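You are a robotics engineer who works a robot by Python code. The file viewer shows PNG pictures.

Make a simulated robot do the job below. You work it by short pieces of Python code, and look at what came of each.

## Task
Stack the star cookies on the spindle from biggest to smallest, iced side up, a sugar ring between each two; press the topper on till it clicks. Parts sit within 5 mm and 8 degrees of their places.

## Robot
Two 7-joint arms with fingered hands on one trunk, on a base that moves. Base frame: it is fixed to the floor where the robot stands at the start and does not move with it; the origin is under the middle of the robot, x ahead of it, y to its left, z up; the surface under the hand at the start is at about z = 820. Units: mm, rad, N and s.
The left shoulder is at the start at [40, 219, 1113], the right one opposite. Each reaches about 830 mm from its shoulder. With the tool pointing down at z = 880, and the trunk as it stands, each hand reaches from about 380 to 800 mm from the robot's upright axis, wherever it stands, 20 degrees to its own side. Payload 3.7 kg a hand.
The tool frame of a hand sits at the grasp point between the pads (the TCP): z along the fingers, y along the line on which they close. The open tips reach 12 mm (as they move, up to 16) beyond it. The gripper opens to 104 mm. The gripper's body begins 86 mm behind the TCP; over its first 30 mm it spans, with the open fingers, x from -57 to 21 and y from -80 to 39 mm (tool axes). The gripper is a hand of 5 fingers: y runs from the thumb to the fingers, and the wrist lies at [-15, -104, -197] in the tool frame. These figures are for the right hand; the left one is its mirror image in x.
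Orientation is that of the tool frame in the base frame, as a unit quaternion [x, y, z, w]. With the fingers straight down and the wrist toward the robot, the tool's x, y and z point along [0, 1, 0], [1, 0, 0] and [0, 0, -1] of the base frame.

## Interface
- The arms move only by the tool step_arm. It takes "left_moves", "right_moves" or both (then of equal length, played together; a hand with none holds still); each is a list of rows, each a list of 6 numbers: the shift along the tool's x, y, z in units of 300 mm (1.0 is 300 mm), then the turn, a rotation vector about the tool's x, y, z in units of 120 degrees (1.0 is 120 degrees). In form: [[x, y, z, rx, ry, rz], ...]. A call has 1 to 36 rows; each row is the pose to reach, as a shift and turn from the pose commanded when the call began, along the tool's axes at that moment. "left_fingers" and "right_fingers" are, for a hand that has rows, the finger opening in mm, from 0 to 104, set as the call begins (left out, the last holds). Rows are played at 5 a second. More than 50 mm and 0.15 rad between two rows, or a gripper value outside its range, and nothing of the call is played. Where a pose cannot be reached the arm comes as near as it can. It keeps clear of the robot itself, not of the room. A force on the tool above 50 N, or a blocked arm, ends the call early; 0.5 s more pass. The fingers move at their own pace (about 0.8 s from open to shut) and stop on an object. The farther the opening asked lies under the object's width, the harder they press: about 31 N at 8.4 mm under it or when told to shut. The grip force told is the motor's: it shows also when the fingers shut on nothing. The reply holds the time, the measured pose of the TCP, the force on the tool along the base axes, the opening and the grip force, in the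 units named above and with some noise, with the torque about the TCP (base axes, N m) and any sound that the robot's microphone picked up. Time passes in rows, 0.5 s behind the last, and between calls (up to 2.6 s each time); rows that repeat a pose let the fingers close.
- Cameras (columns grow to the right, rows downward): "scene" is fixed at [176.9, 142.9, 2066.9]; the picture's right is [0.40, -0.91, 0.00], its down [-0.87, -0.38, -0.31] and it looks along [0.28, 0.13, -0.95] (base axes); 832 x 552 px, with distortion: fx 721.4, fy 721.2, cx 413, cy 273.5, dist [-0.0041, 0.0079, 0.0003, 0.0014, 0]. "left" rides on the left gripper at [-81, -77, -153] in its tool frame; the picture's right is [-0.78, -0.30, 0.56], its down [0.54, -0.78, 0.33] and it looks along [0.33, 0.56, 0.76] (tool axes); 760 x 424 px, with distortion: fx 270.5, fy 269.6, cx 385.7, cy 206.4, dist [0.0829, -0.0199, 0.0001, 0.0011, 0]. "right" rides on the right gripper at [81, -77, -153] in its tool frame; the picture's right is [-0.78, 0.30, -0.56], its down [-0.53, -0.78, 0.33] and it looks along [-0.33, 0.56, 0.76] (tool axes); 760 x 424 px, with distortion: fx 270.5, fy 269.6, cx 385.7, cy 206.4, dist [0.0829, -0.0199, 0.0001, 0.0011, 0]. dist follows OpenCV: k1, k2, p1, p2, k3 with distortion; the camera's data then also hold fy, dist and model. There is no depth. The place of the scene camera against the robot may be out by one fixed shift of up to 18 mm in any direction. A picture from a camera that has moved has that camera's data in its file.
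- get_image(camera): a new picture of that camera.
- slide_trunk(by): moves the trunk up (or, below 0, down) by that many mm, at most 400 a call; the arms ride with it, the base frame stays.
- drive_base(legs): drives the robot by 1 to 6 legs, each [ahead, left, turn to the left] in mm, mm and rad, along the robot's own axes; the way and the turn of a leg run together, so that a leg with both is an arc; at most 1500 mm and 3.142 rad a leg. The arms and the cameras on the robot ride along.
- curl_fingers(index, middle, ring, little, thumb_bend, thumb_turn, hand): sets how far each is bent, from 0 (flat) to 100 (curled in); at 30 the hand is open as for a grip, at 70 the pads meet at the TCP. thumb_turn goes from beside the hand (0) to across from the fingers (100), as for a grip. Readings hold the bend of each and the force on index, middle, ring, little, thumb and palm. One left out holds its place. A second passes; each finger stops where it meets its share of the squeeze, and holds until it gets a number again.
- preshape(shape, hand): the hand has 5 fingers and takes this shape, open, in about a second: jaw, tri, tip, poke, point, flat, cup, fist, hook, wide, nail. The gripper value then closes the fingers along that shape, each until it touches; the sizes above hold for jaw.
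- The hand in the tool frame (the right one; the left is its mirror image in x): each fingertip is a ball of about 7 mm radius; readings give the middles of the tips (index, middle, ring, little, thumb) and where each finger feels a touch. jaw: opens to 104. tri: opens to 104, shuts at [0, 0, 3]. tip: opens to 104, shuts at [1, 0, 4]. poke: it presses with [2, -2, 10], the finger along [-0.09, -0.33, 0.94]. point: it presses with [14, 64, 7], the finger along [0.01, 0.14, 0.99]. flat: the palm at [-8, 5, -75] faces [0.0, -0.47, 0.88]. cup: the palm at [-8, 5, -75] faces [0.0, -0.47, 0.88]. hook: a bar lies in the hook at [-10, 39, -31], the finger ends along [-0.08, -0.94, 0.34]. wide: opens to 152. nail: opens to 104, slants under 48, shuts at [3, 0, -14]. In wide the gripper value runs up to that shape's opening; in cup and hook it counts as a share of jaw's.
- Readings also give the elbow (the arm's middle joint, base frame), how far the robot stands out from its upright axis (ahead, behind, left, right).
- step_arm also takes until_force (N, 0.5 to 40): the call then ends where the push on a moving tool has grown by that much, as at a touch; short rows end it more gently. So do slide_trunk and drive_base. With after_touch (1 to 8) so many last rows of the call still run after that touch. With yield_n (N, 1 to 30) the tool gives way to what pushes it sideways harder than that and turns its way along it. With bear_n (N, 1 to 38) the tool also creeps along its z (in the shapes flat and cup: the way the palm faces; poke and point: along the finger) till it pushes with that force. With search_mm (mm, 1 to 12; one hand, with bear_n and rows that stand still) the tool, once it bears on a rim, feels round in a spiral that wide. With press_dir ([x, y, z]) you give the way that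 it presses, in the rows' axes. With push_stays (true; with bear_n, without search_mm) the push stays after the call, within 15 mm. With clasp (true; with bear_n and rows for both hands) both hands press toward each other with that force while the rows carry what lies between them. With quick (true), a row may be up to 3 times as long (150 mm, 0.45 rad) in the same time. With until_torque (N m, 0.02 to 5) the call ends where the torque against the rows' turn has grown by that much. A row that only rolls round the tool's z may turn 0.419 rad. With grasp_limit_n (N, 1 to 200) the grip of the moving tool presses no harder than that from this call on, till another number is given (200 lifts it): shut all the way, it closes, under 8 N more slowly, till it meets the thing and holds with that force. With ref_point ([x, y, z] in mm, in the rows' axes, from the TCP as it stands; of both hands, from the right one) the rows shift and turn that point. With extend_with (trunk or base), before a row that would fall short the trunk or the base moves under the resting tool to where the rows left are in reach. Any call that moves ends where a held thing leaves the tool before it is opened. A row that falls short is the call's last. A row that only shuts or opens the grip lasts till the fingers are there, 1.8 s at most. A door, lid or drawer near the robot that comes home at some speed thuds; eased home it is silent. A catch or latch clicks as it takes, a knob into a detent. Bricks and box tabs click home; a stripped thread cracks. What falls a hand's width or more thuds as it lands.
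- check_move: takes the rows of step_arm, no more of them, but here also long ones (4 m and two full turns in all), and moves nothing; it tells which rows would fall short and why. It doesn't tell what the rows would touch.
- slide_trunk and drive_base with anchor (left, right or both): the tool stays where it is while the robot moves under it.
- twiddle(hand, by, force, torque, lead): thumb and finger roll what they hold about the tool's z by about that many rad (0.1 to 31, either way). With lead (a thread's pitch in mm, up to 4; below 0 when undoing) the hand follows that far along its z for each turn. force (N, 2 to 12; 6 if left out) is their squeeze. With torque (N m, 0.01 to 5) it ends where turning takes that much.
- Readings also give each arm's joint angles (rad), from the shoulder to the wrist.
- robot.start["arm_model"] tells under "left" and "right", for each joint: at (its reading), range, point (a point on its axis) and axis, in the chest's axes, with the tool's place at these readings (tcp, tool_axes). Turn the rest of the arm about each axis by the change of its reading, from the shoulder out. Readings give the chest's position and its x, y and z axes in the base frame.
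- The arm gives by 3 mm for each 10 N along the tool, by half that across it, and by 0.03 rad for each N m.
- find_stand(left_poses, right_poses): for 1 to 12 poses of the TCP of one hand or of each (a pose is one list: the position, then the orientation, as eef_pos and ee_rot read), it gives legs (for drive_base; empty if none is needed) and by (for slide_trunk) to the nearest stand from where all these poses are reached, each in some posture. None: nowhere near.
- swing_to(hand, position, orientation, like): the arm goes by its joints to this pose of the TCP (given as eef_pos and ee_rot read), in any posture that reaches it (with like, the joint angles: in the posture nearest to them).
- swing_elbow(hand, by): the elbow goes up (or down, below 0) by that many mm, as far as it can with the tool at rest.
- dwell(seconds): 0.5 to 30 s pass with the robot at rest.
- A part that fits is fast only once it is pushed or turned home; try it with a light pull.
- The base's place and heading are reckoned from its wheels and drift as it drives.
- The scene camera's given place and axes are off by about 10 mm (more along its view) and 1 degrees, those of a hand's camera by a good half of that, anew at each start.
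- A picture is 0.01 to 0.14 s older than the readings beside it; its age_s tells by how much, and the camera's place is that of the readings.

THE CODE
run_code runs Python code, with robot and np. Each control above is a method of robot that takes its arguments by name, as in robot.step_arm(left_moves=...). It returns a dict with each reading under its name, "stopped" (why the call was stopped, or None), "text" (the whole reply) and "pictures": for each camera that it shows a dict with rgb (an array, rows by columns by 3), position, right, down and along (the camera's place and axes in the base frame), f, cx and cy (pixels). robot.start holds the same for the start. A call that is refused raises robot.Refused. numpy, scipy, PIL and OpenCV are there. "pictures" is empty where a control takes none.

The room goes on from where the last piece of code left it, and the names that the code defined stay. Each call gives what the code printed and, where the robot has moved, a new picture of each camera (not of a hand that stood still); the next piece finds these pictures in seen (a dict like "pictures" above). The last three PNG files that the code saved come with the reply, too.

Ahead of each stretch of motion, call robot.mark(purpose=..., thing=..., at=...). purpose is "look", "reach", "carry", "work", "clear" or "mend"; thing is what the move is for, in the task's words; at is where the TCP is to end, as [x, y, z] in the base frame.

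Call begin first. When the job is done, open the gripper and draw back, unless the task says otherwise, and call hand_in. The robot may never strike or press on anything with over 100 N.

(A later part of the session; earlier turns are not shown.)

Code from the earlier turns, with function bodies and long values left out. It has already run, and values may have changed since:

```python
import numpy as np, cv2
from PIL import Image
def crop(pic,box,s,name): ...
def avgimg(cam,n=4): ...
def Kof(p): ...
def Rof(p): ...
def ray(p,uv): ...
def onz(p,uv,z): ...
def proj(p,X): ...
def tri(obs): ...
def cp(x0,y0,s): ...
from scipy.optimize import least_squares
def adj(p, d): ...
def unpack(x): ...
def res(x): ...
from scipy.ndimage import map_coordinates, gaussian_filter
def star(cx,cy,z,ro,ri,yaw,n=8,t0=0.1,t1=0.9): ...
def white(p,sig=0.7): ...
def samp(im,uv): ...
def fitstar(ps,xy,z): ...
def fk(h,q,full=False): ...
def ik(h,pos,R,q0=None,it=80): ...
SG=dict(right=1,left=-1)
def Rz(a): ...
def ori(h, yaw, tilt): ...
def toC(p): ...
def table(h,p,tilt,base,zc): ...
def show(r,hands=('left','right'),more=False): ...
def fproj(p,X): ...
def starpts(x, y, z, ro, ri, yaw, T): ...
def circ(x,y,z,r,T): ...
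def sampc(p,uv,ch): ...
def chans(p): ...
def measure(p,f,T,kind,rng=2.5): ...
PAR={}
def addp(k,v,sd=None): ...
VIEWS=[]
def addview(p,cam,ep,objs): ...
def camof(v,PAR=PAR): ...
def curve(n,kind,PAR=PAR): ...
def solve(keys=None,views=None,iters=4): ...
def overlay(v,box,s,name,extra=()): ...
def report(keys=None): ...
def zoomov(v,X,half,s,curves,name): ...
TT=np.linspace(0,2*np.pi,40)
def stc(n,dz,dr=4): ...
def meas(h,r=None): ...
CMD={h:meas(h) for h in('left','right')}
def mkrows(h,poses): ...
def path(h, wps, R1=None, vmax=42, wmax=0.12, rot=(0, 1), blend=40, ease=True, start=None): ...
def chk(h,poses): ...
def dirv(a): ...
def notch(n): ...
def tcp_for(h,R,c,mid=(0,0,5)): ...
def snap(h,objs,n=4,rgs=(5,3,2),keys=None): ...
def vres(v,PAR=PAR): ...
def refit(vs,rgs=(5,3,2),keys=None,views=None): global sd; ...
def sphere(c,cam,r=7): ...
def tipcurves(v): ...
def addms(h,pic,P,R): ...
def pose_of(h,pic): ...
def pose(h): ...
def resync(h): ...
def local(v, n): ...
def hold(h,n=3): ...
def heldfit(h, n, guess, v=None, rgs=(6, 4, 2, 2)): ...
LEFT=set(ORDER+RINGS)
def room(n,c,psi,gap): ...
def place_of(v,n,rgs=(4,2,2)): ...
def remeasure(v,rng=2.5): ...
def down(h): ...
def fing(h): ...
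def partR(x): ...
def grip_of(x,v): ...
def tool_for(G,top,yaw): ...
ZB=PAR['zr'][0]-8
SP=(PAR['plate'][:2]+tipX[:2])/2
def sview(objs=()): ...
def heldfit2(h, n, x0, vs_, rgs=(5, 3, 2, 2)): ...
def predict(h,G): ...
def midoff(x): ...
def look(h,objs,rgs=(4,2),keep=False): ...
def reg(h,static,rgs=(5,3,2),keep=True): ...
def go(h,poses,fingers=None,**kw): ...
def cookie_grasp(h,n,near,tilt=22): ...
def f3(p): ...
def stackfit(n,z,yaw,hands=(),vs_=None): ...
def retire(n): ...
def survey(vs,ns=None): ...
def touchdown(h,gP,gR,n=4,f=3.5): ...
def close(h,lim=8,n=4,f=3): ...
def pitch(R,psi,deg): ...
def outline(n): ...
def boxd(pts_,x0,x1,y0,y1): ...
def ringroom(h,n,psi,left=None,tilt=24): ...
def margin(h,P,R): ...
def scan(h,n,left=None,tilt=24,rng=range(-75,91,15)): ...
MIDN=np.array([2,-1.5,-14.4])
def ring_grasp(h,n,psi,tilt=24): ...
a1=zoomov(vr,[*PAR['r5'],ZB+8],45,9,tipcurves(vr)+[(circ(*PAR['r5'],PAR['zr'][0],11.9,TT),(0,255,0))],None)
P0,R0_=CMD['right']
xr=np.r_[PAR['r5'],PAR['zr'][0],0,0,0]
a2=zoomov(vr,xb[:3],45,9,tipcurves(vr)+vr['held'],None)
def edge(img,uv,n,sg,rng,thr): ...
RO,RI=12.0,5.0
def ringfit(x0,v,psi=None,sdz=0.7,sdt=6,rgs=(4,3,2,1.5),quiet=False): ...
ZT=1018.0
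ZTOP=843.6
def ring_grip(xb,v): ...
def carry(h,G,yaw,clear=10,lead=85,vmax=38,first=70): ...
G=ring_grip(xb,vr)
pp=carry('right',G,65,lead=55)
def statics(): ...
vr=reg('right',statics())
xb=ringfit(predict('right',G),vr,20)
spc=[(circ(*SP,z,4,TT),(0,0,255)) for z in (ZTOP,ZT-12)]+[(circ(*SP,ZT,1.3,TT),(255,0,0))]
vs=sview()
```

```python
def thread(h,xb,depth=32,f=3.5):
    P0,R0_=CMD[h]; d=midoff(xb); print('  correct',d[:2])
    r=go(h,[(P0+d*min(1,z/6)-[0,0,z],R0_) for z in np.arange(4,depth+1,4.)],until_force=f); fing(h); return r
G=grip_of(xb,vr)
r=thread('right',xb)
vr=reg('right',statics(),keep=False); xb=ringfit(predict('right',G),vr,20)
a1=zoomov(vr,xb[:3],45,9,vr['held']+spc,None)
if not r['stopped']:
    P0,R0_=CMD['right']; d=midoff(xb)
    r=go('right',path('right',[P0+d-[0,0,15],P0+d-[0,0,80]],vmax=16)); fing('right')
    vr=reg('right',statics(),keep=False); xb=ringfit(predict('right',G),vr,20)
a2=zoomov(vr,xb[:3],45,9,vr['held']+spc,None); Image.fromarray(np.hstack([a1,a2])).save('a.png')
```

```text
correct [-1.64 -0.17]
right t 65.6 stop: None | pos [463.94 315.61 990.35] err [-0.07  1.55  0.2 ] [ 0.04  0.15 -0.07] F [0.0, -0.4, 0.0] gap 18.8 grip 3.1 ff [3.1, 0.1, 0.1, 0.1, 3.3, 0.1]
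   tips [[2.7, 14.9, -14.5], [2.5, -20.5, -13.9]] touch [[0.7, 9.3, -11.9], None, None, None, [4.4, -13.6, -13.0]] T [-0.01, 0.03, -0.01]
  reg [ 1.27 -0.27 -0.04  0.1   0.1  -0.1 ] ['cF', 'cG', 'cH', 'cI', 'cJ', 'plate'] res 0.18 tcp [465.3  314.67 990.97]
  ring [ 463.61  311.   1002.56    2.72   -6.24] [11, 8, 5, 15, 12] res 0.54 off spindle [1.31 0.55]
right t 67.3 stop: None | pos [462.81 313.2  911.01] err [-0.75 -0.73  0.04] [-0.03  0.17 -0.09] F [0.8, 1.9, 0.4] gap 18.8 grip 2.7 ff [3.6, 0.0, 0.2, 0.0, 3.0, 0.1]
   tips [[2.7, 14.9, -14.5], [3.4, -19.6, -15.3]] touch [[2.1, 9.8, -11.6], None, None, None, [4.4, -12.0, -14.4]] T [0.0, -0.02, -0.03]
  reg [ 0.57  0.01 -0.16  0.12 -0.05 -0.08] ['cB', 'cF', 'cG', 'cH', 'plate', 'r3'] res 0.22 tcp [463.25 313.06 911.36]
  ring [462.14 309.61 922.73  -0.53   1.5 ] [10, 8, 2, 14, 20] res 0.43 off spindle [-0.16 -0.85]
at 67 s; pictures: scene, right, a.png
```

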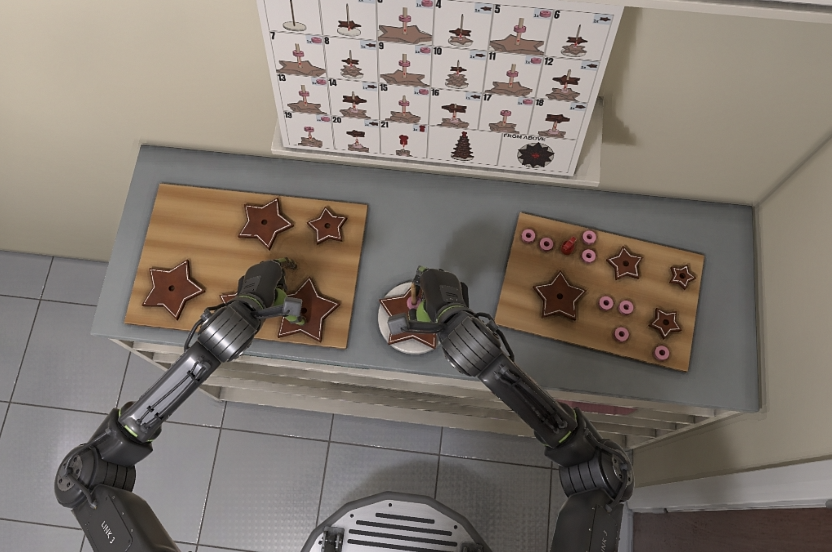

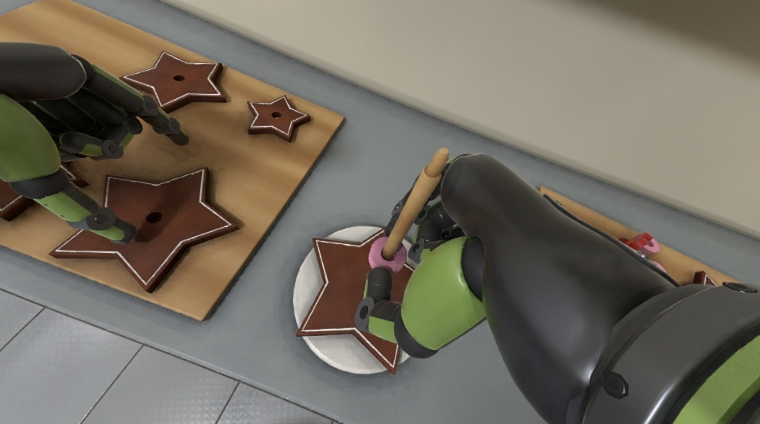

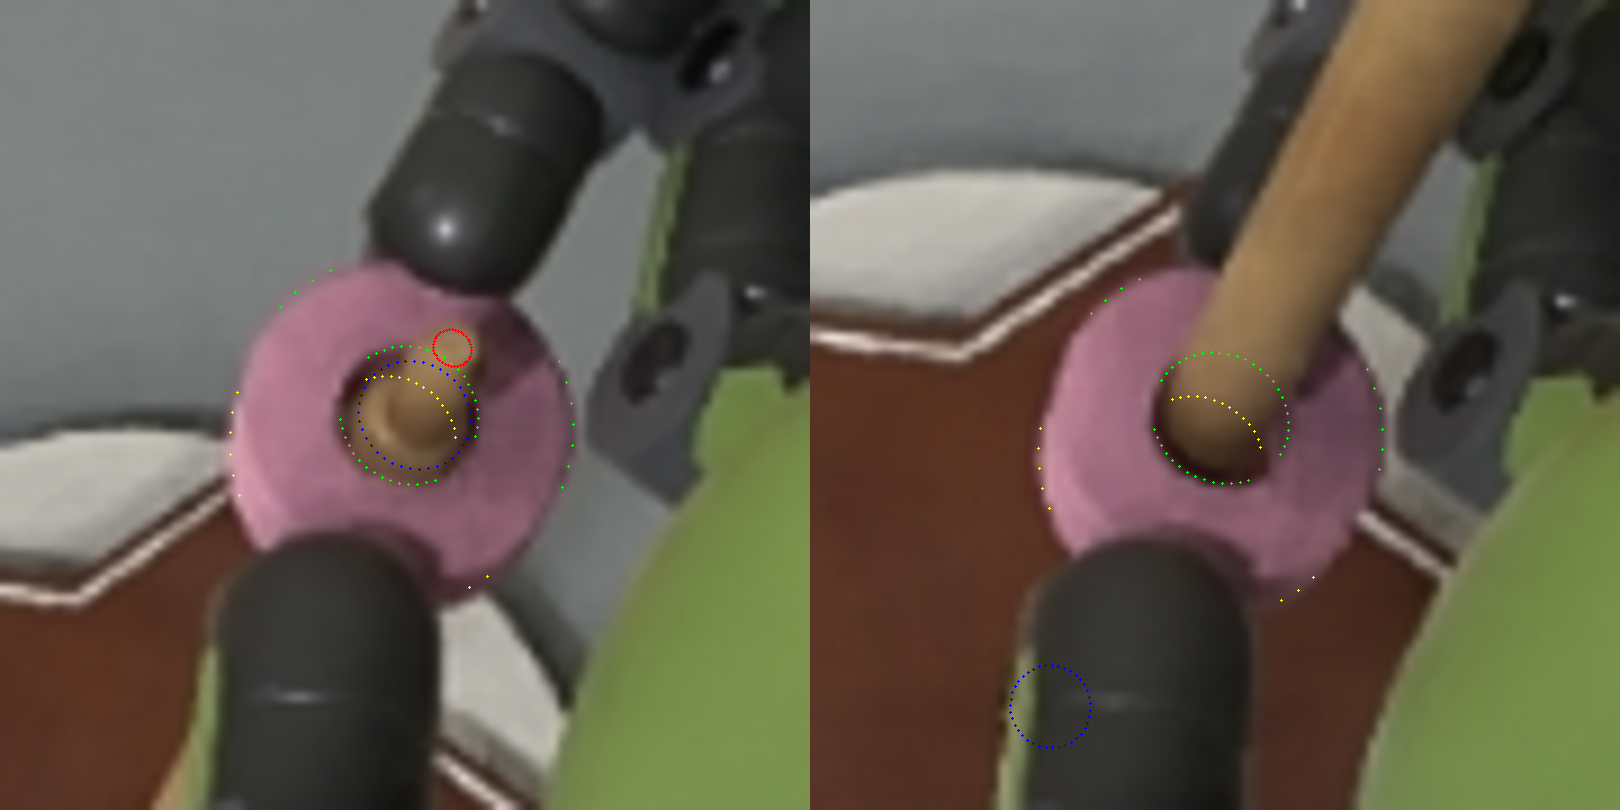

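```python
def ring_grasp(h,n,psi,tilt=24):
    R=ori(h,psi,tilt); P=tcp_for(h,R,np.r_[PAR[n][:2],0],MIDN*[SG[h],1,1])+0.5*dirv(psi-90*SG[h]); 
    P[2]=ZB+8.9-(R@(MIDN*[SG[h],1,1]))[2]; return P,R
def heading(R): return np.degrees(np.arctan2(R[1,1],R[0,1]))
P0,R0_=CMD['right']; d=midoff(xb)
r=go('right',path('right',[P0+d-[0,0,15],np.r_[(P0+d)[:2],ZTOP-5+1.5]],vmax=16)); fing('right')
vr=reg('right',statics(),keep=False); xb=ringfit(predict('right',G),vr,20)
a1=zoomov(vr,xb[:3],60,8,vr['held']+spc,'a.png')
gP,gR=ring_grasp('right','r9',-30); print(gP)
```

```text
right t 68.9 stop: None | pos [464.03 315.48 839.7 ] err [ 0.51  1.54 -0.4 ] [0.01 0.02 0.02] F [-0.4, 0.2, -0.3] gap 18.2 grip 3.1 ff [3.4, 0.1, 0.1, 0.0, 3.4, 0.0]
   tips [[2.7, 14.9, -14.5], [3.4, -19.6, -15.3]] touch [[0.3, 9.8, -12.6], None, None, None, [3.4, -13.1, -14.3]] T [0.0, 0.0, -0.05]
  reg [ 1.08  0.36  0.22  0.05 -0.01 -0.03] ['cA', 'cF', 'cG', 'cH', 'plate', 'r1', 'r2', 'r3', 'r4'] res 0.24 tcp [464.68 314.57 839.6 ]
  ring [463.94 310.96 851.54   2.6   -3.31] [11, 8, 2, 15, 9] res 0.54 off spindle [1.64 0.5 ]
[582.22 -98.66 822.18]
at 69 s; pictures: scene, right, a.png
```

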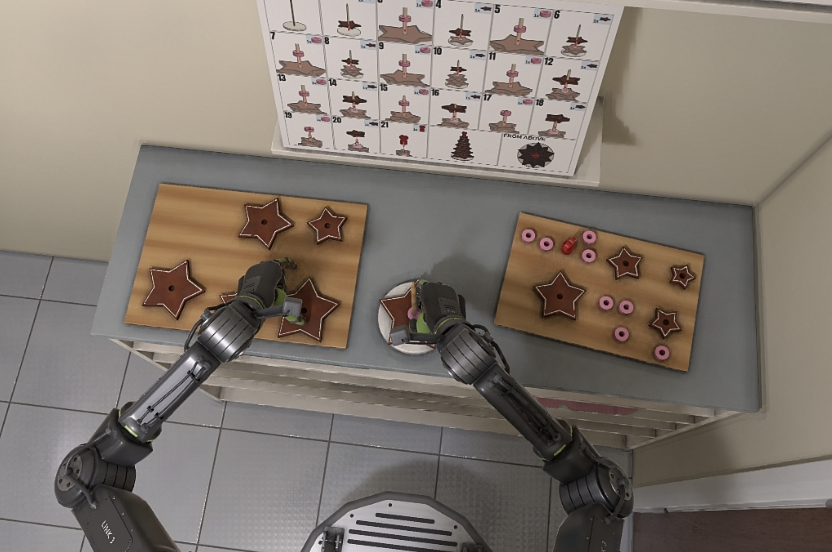

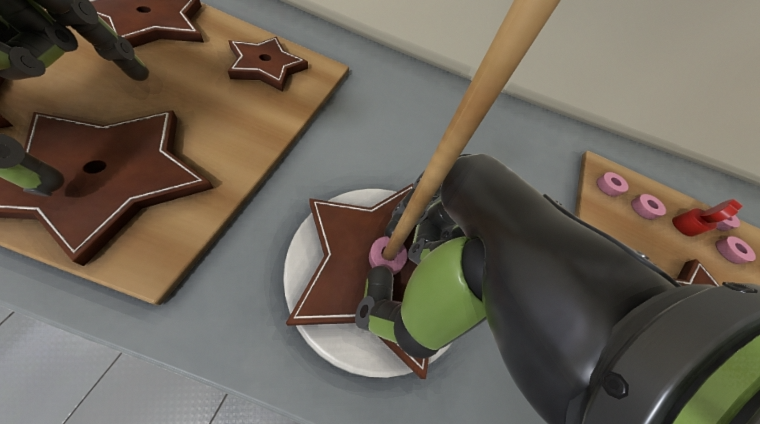

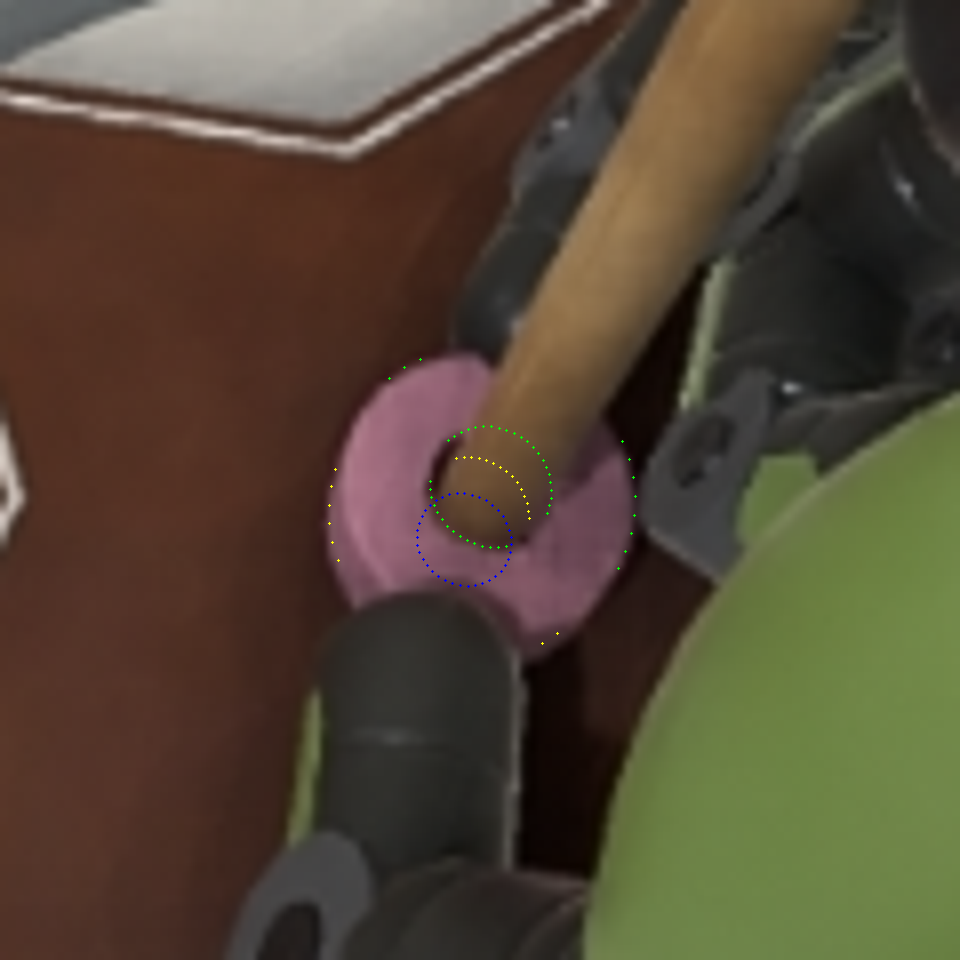

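```python
def release(h,thing,fingers,out=40,up=22,n0=2,side0=3):
    P0,R0_=CMD[h]; u=dirv(heading(R0_)-90*SG[h]); e=P0+u*out+[0,0,up]
    robot.mark(purpose='clear',thing=thing,at=f3(e))
    r=go(h,hold(h,n0)+path(h,[P0+u*side0+[0,0,12],e],vmax=20,blend=10,ease=False),fingers=fingers); return r
def reach(h,thing,gP,gR,hover=12,zmid=40,vmax=42,fingers=None,via=None):
    robot.mark(purpose='reach',thing=thing,at=f3(gP)); P0=CMD[h][0]
    w=[gP+[0,0,zmid+hover],gP+[0,0,hover]]
    pp=path(h,(via or [])+w,gR,vmax=vmax,rot=(0.1,.85),blend=45,wmax=.13)
    r=go(h,pp,fingers=fingers); print('   q',r[h+'_joint angles'],'elbow',toC(r[h+'_elbow'])); return r
release('right','sugar ring',36)
ZTOP+=8
reach('right','sugar ring',gP,gR)
vr=reg('right',[n for n in statics() if n!='r9'])
vs=sview(); survey(vs)
crop(vs['p'],(360,260,470,370),8,'a.png')
```

```text
right t 71.0 stop: None | pos [475.65 276.31 859.85] err [-2.5  -0.6  -1.75] [-0.03 -0.   -0.  ] F [0.5, -0.1, 0.2] gap 36.6 grip 0.1 ff [0.0, 0.0, 0.0, 0.1, 0.0, 0.0]
right t 74.9 stop: None | pos [581.86 -98.5  836.42] err [-0.35  0.16  2.24] [ 0.03 -0.15  0.  ] F [0.0, -0.1, 1.3] gap 36.6 grip 0.0 ff [0.0, 0.0, 0.1, 0.1, 0.1, 0.0]
   q [0.279, 1.052, -0.246, 1.859, 0.597, -1.203, 1.408] elbow [ 109.74 -349.02  964.1 ]
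  reg [ 0.51 -0.15 -0.86  0.11  0.01  0.  ] ['cA', 'cB', 'cC', 'cD', 'r3', 'r4', 'r6', 'r7', 'r8'] res 0.22 tcp [581.8  -98.85 837.45]
  survey cA:0.1(39) cB:0.0(40) cC:0.1(40) cD:0.0(40) cF:0.0(40) cG:0.2(32) cH:0.0(40) cI:0.1(37) cJ:0.3(7) r1:0.1(24) r2:0.0(24) r3:0.0(24) r4:0.1(24) r6:0.1(24) r7:0.2(24) r8:0.1(24) r9:--
at 75 s; pictures: scene, right, a.png
```

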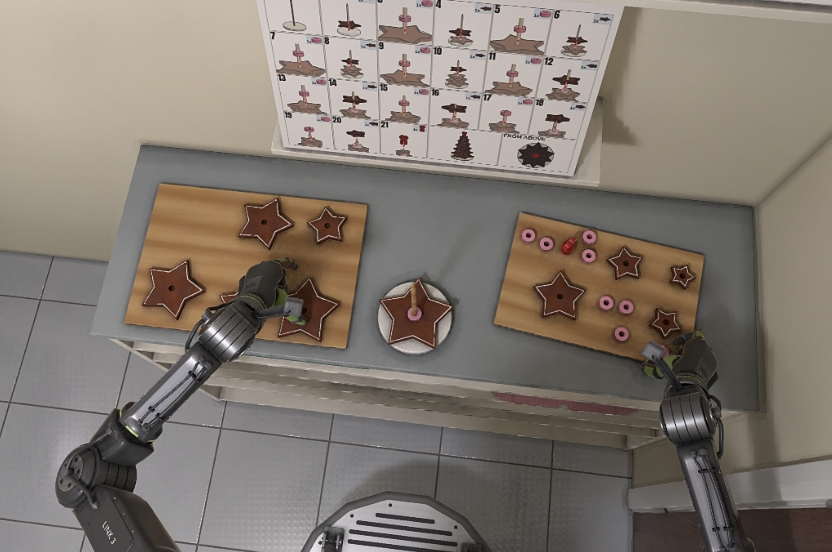

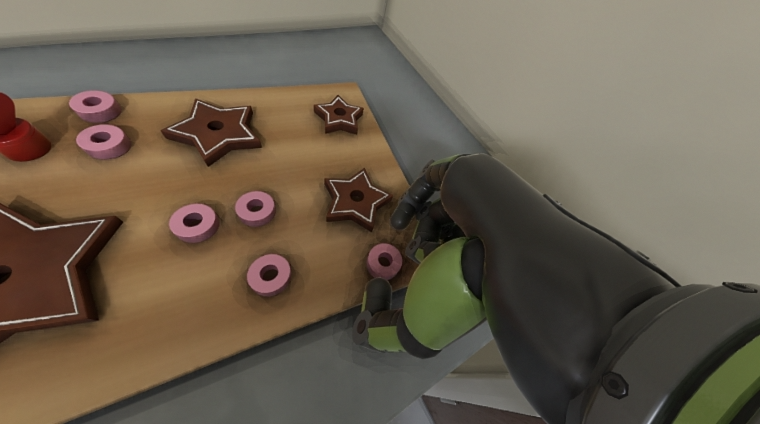

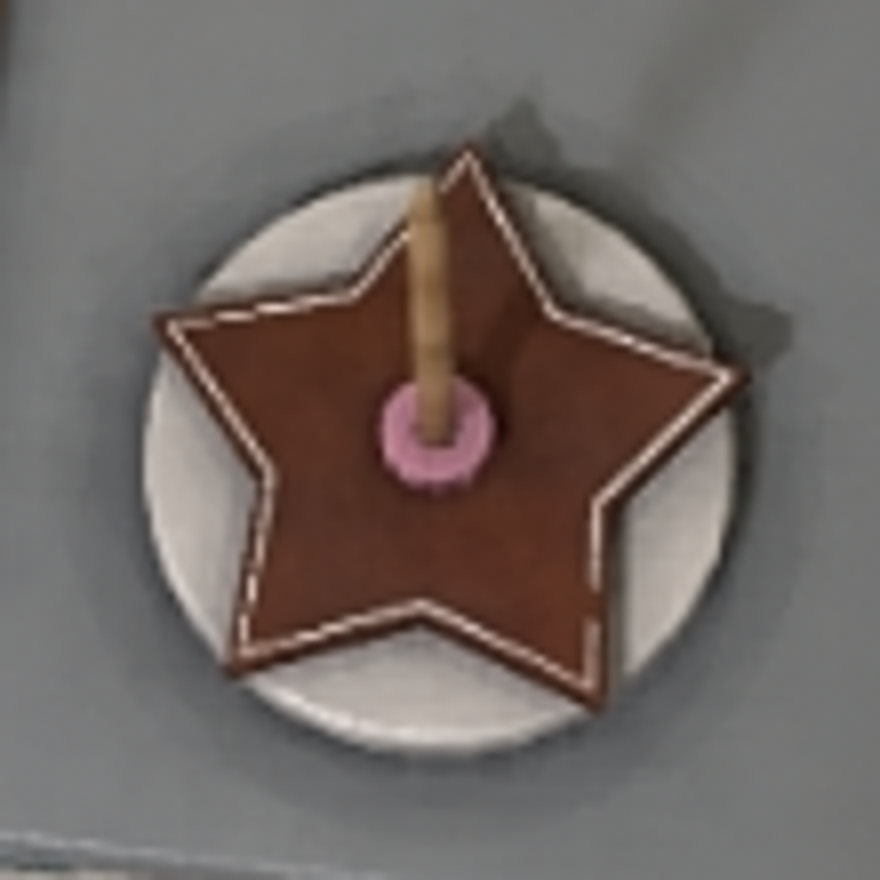

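```python
v=reg('left',['cH','cF','cJ','plate'],keep=False); place_of(v,'cG'); q=camof(v)
print([toC(onz(q,uv,ZB)) for uv in ((300,401.5),(400,402.5),(579,406))])
gP,gR,gap,psi,c_=cookie_grasp('left','cG',30); print(gP,gap,psi,room('cG',c_,psi,86),'thumb',toC(c_-50.5*dirv(psi)))
gP=gP+3*dirv(psi)
robot.mark(purpose='reach',thing='second star cookie',at=f3(gP))
r=go('left',path('left',[gP+[0,0,17],gP+[0,0,10]],gR,vmax=15,blend=8))
v=reg('left',['cH','cF','cJ','plate'],keep=False); old=PAR['cG'].copy(); place_of(v,'cG')
a=zoomov(v,v['pose'][0],150,4,tipcurves(v),'a.png')
```

```text
reg [-0.43  0.42 -0.17 -0.02 -0.06 -0.06] ['cF', 'cH', 'cJ', 'plate'] res 0.2 tcp [412.31 513.2  854.9 ]
  part cG [391.02 492.7   17.96] [32]
[array([466.57, 421.09, 827.25]), array([466.4 , 358.21, 827.25]), array([468.03, 266.57, 827.25])]
[381.93 505.24 836.95] 71.45815303591586 35.96068620966789 [(np.float64(48.1), 'cJ'), (np.float64(82.7), 'cJ')] thumb [471.21 346.21   0.  ]
left t 76.7 stop: None | pos [384.6  508.4  845.94] err [ 0.25  1.4  -1.01] [-0.1   0.06  0.1 ] F [1.2, 0.4, -1.5] gap 86.4 grip 0.0 ff [0.0, 0.1, 0.1, 0.0, 0.0, 0.1]
  reg [-0.17  0.52 -0.02  0.03 -0.03  0.08] ['cF', 'cH', 'plate'] res 0.18 tcp [384.15 508.63 845.8 ]
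  part cG [391.04 492.75  17.91] [30]
at 77 s; pictures: scene, left, a.png
```

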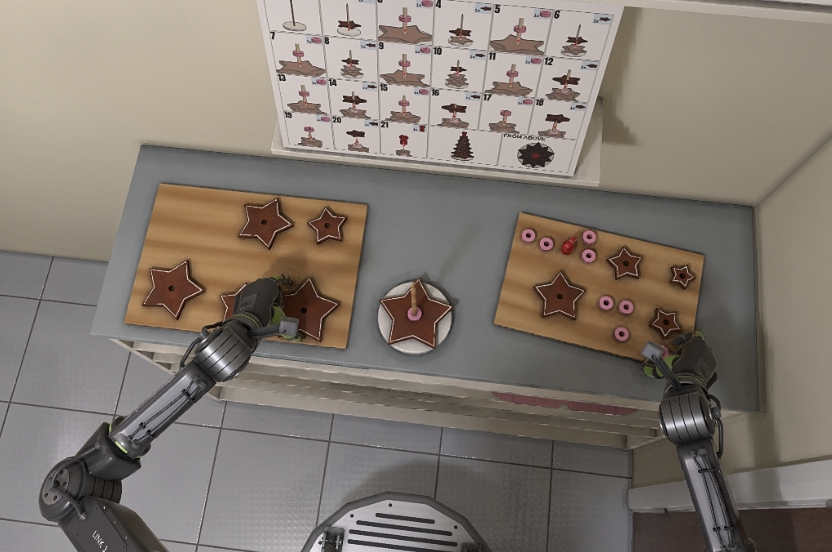

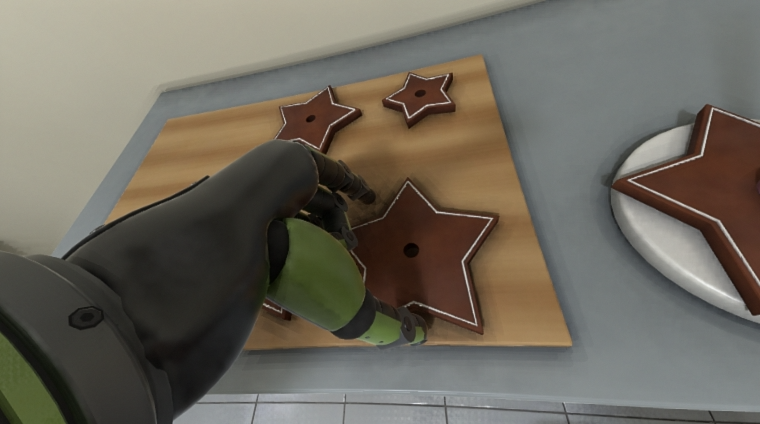

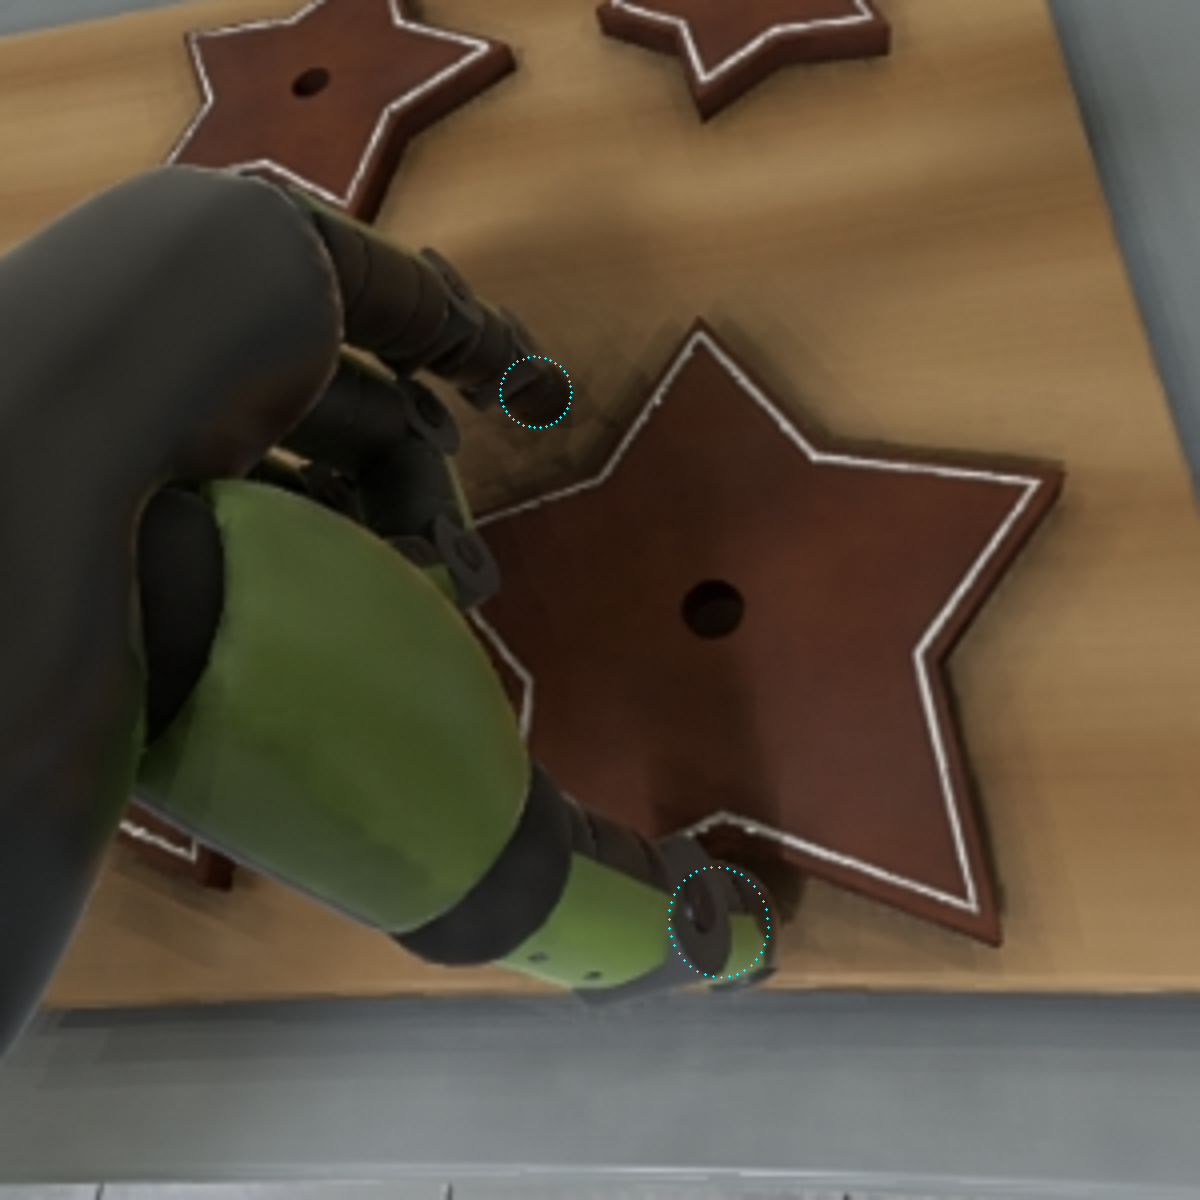

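```python
def touchdown(h,gP,gR,n=4,f=3.5):
    P0=CMD[h][0]; z=P0[2]; rows=[]
    for zz in np.linspace(z,gP[2]+3.5,max(1,int(np.ceil((z-gP[2]-3.5)/6)))+1)[1:]: rows.append((np.r_[gP[:2],zz],gR))
    r=go(h,rows+[rows[-1]]*n,bear_n=f,press_dir=down(h)); fing(h)
    ff=r[h+'_finger forces']
    if ff[0]+ff[4]<1.5: r=go(h,hold(h,3),bear_n=f,press_dir=down(h)); fing(h)
    return r
r=touchdown('left',gP,gR,f=4)
print(CMD['left'][0][2]-gP[2])
if CMD['left'][0][2]-gP[2]<2.5:
    r=close('left',lim=8,n=5,f=3)
    v=reg('left',['cH','cF','plate'],keep=False); place_of(v,'cG',(6,4,2))
    G=grip_of(np.r_[PAR['cG'][:2],ZB+8,0,0,PAR['cG'][2]],v)
    robot.mark(purpose='carry',thing='second star cookie',at=f3([SP[0],SP[1]+14,ZTOP+12]))
    P0,R0_=CMD['left']; r=go('left',[(P0+[0,0,z],R0_) for z in (3,8,16,25)]); fing('left')
    v=reg('left',['cH','cF','plate'],keep=False); xb=heldfit2('left','cG',predict('left',G),[v]); print(xb[:3]-v['pose'][0])
    a=zoomov(v,xb[:3],130,4,v['held']+tipcurves(v),'a.png')
```

```text
left t 78.0 stop: None | pos [386.43 507.01 837.62] err [ 2.07  0.01 -2.83] [-0.17  0.12  0.01] F [0.7, 0.6, 3.5] gap 86.1 grip 0.0 ff [0.2, 0.0, 0.0, 0.0, 3.7, 0.0]
   tips [[-0.8, 49.4, 3.9], [-0.7, -52.0, 3.7]] touch [None, None, None, None, [5.2, -56.7, 9.2]] T [-0.11, 0.13, -0.03]
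0.6681924470855165
left t 79.5 stop: None | pos [385.97 507.57 840.17] err [-0.45  0.56  2.55] [ 0.01 -0.15 -0.09] F [-0.8, 0.5, 2.4] gap 67.4 grip 7.9 ff [7.9, 0.0, 0.0, 0.0, 9.4, 0.0]
   tips [[0.1, 40.2, 4.1], [-0.6, -40.8, 3.5]] touch [[0.0, 36.0, 4.9], None, None, None, [-0.2, -39.0, 4.7]] T [-0.04, 0.09, -0.02]
  reg [-0.33  1.44 -0.37 -0.09 -0.04 -0.01] ['cF', 'cH', 'plate'] res 0.2 tcp [384.18 507.58 839.74]
  part cG [393.12 494.09  17.36] [30]
left t 80.7 stop: None | pos [386.65 506.42 863.05] err [ 2.46 -1.16 -1.7 ] [ 0.08 -0.08 -0.05] F [0.1, -0.7, -0.3] gap 67.4 grip 7.4 ff [7.7, 0.0, 0.0, 0.0, 7.7, 0.0]
   tips [[0.1, 40.2, 4.1], [0.5, -41.8, 3.2]] touch [[0.1, 36.6, 4.7], None, None, None, [-0.5, -37.3, 4.6]] T [0.01, 0.04, 0.0]
  reg [-0.99  1.49 -0.96 -0.12 -0.11 -0.05] ['cF', 'cH', 'plate'] res 0.21 tcp [384.22 507.   863.26]
  held cG ['l'] [392.87 493.72 857.68   3.17   1.32  17.12] n [59, 16] res 0.21 off spindle [-69.43 183.27]
[  8.66 -13.28  -5.58]
at 81 s; pictures: scene, left, a.png
```

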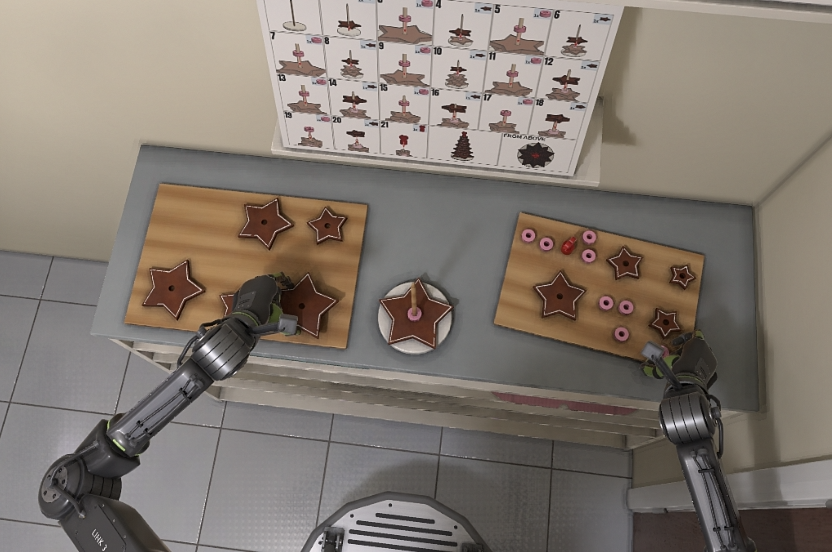

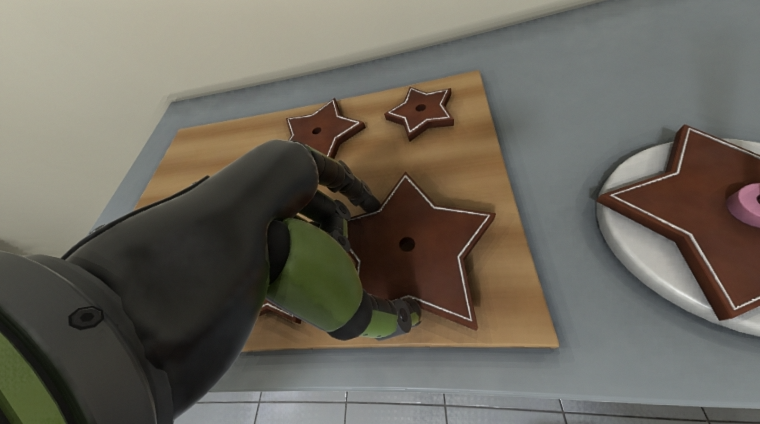

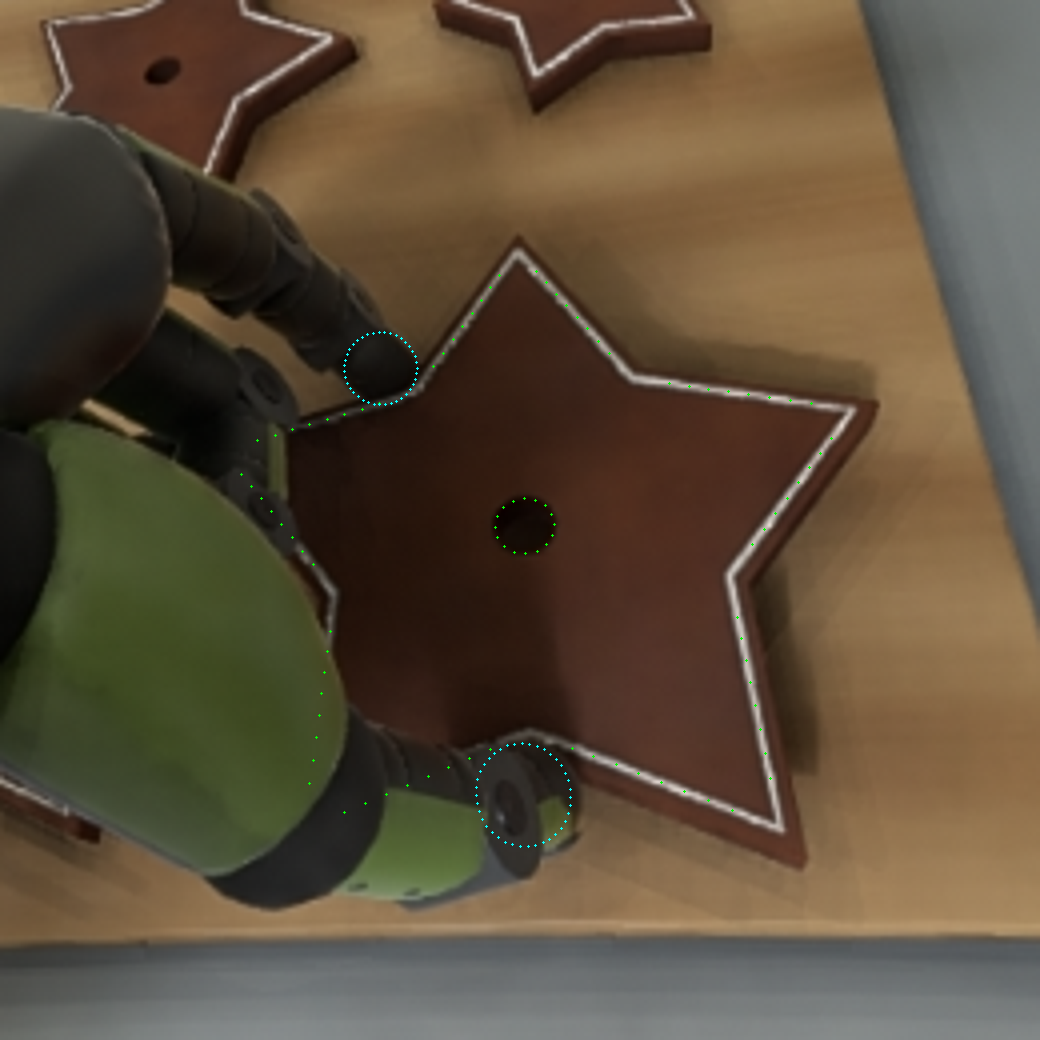

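```python
AL=18.5
def carry(h,G,yaw,rad,clear=10,vmax=38,first=70):
    Pt,Rt=tool_for(G,[*SP,ZT+8+clear],yaw); P0=CMD[h][0]; d=Pt-P0; d[2]=0; L=np.linalg.norm(d); u=d/L
    lead=min(rad+45,L*.65)
    pp=path(h,[P0+[0,0,first]+u*min(15,L*.08),Pt-u*lead+[0,0,4+rad*.12],Pt],Rt,vmax=vmax,rot=(0.05,.85),blend=[70,55],wmax=.13)
    cl=[]
    for (Pa,Ra),(Pb,Rb) in zip(pp[:-1],pp[1:]):
        for t in(0,.5):
            c_=(Pa+Ra@G[0])*(1-t)+(Pb+Rb@G[0])*t; cl.append(max(np.linalg.norm(c_[:2]-SP)-rad-4,c_[2]-8-ZT))
    print('  carry rows',len(pp),'least clearance',round(min(cl),1),'heading',round(heading(Rt),1),'tilt',round(np.degrees(np.arccos(-Rt[2,2])),1))
    assert min(cl)>6
    return pp
def aim(h,n,G,keep=True):
    v=reg(h,statics(),keep=keep); x0=predict(h,G)
    if n[0]=='c':
        x=heldfit2(h,n,x0,[v]); x=heldfit2(h,n,x,[v,sview()],rgs=(2,2))
    else: x=ringfit(x0,v,heading(CMD[h][1]))
    return x,v
def spc_(): return [(circ(*SP,z,4,TT),(0,0,255)) for z in (ZTOP,ZT-12)]+[(circ(*SP,ZT,1.3,TT),(255,0,0))]
G=grip_of(xb,v); LEFT.discard('cG')
pp=carry('left',G,AL-36,64)
r=go('left',pp); fing('left')
xb,v=aim('left','cG',G)
a=zoomov(v,xb[:3],130,4,v['held']+spc_(),'a.png')
```

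```text
carry rows 11 least clearance 10.4 heading 1.4 tilt 25.3
left t 83.2 stop: None | pos [ 464.62  327.84 1040.32] err [ 1.84  1.24 -0.32] [ 0.17  0.24 -0.09] F [-0.3, 0.3, -0.3] gap 68.2 grip 7.8 ff [7.6, 0.1, 0.0, 0.0, 7.6, 0.0]
   tips [[1.1, 39.6, 4.0], [0.5, -41.8, 3.2]] touch [[1.0, 36.5, 4.7], None, None, None, [-0.1, -35.9, 4.0]] T [0.02, -0.04, -0.03]
  reg [ 1.3   0.45 -0.11 -0.09  0.04 -0.02] ['cA', 'cB', 'cC', 'cD', 'plate', 'r1', 'r2', 'r3', 'r4', 'r6', 'r7', 'r8', 'r9'] res 0.14 tcp [ 463.55  326.72 1039.84]
  held cG ['l'] [ 463.38  311.06 1034.57    2.22    1.11  -17.2 ] n [60, 12] res 0.22 off spindle [1.08 0.61]
  held cG ['l', 's'] [ 463.43  310.96 1034.1     2.28    0.57  -17.1 ] n [60, 13, 57, 11] res 0.33 off spindle [1.13 0.51]
at 83 s; pictures: scene, left, a.png
```

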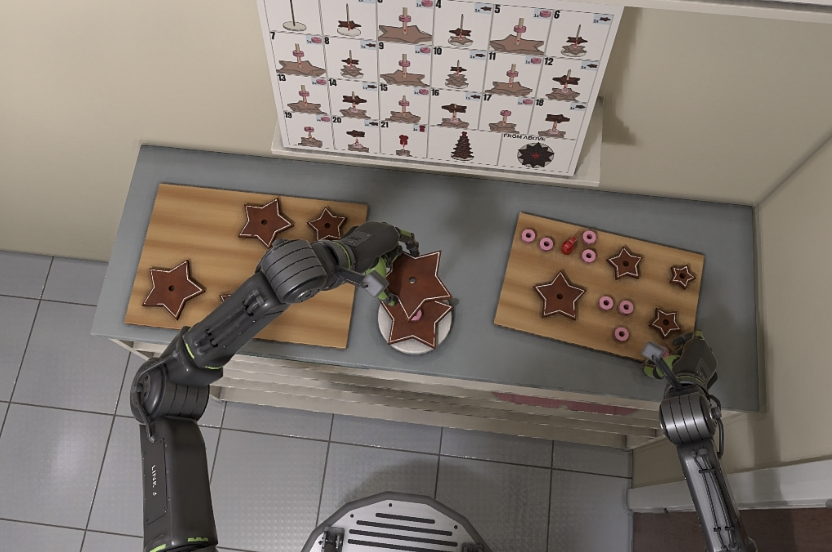

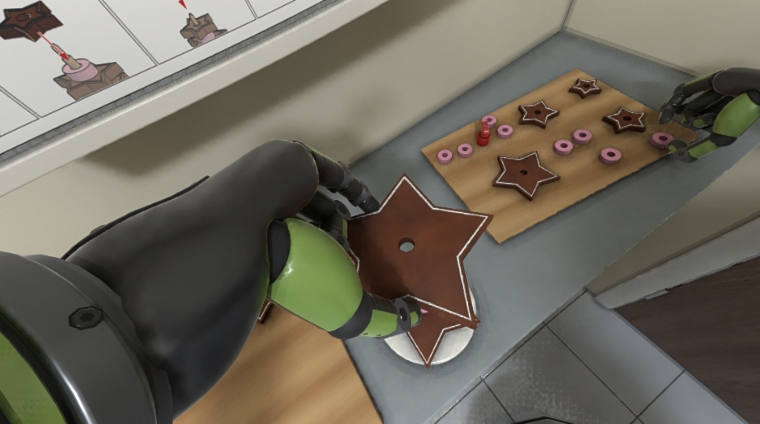

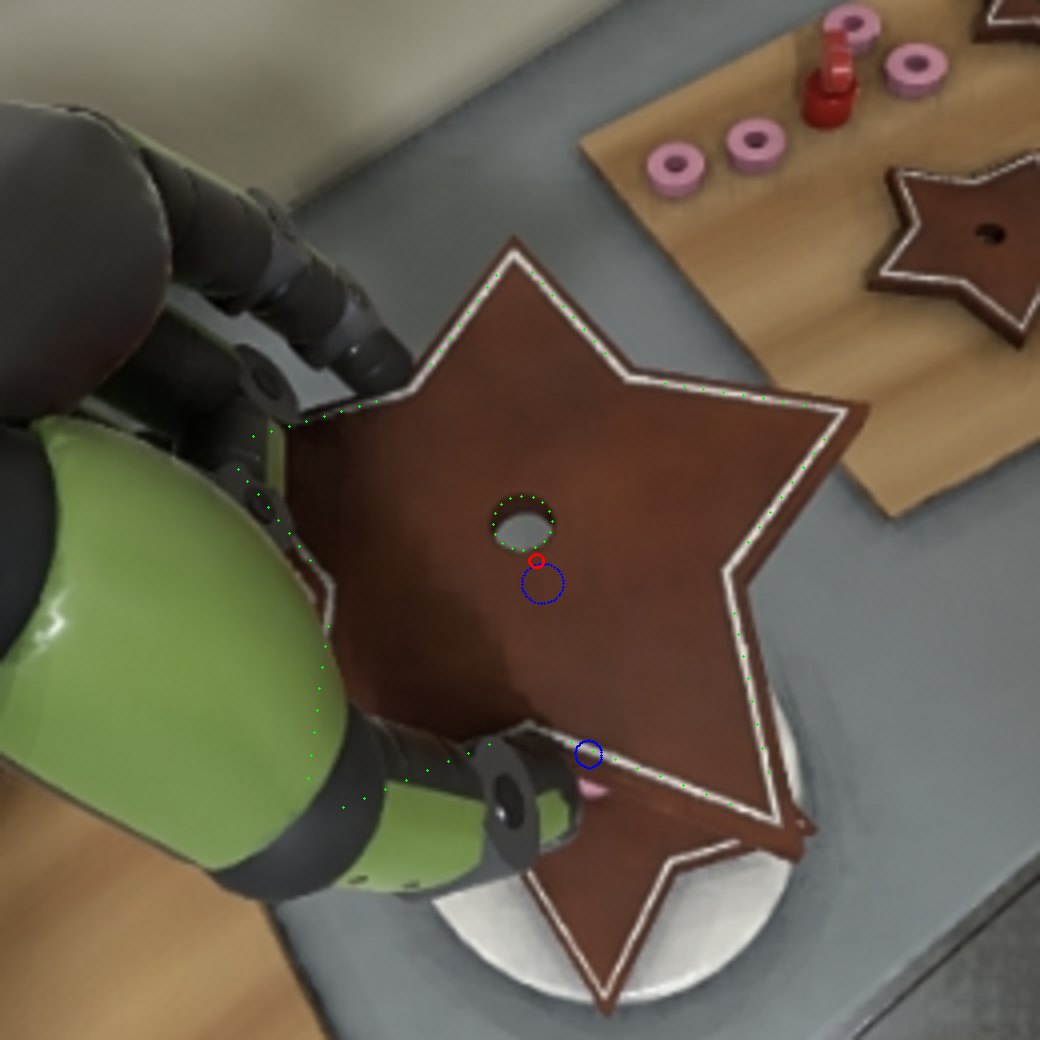

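```python
def lower(h,n,G,above=1.0):
    v=reg(h,statics(),keep=False); x0=predict(h,G)
    x=heldfit2(h,n,x0,[v,sview()]) if n[0]=='c' else ringfit(x0,v,heading(CMD[h][1]))
    if x[2]>ZT-4 or np.linalg.norm(x[:2]-SP)>3: print('NOT THREADED'); return None,x,v
    P0,R0_=CMD[h]; d=midoff(x)*0.6; dz=x[2]-(ZTOP+8+above)
    r=go(h,path(h,[P0+d-[0,0,min(15,dz/2)],P0+d-[0,0,dz]],vmax=20)); fing(h)
    G=grip_of(x,v); v=reg(h,statics(),keep=False); x0=predict(h,G)
    x=heldfit2(h,n,x0,[v,sview()]) if n[0]=='c' else ringfit(x0,v,heading(CMD[h][1]))
    print('  above seat',round(x[2]-ZTOP-8,1))
    return r,x,v
G=grip_of(xb,v); r=thread('left',xb)
if not r['stopped']: r,xb,v=lower('left','cG',G)
a=zoomov(v,xb[:3],130,4,v['held']+spc_(),'a.png')
```

```text
correct [-1.09 -0.67]
left t 85.3 stop: None | pos [ 463.01  324.89 1009.65] err [ 0.55 -1.16  1.81] [-0.03 -0.13  0.05] F [0.6, -0.2, -0.9] gap 68.2 grip 8.4 ff [7.6, 0.0, 0.0, 0.0, 7.6, 0.0]
   tips [[1.1, 39.6, 4.0], [0.5, -41.8, 3.2]] touch [[0.3, 35.5, 4.7], None, None, None, [0.4, -36.3, 4.3]] T [0.04, 0.01, 0.02]
  reg [-0.09  1.69  0.08 -0.04 -0.06 -0.01] ['cA', 'cB', 'cC', 'cD', 'plate', 'r1', 'r2', 'r3', 'r4', 'r6', 'r7', 'r8', 'r9'] res 0.17 tcp [ 461.66  325.76 1008.71]
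  held cG ['l', 's'] [ 461.62  310.04 1002.72    2.82    0.44  -17.04] n [59, 11, 57, 10] res 0.27 off spindle [-0.68 -0.41]
left t 87.7 stop: None | pos [462.89 324.31 865.58] err [ 0.8  -1.57 -1.01] [-0.14 -0.21 -0.07] F [1.3, 1.9, 1.6] gap 68.2 grip 7.8 ff [7.5, 0.1, 0.1, 0.1, 7.2, 0.0]
   tips [[1.1, 39.6, 4.0], [-1.4, -41.8, 2.3]] touch [[0.6, 35.8, 4.3], None, None, None, [-0.5, -36.4, 4.1]] T [0.02, -0.03, 0.0]
  reg [-0.43  0.28 -0.31 -0.14 -0.06 -0.03] ['cA', 'plate', 'r1', 'r2', 'r3', 'r4', 'r6', 'r7', 'r8'] res 0.19 tcp [462.26 325.12 865.64]
  held cG ['l', 's'] [462.51 309.16 861.04  -0.07   0.66 -16.05] n [56, 9, 61, 8] res 0.25 off spindle [ 0.21 -1.29]
  above seat 1.4
at 88 s; pictures: scene, left, a.png
```

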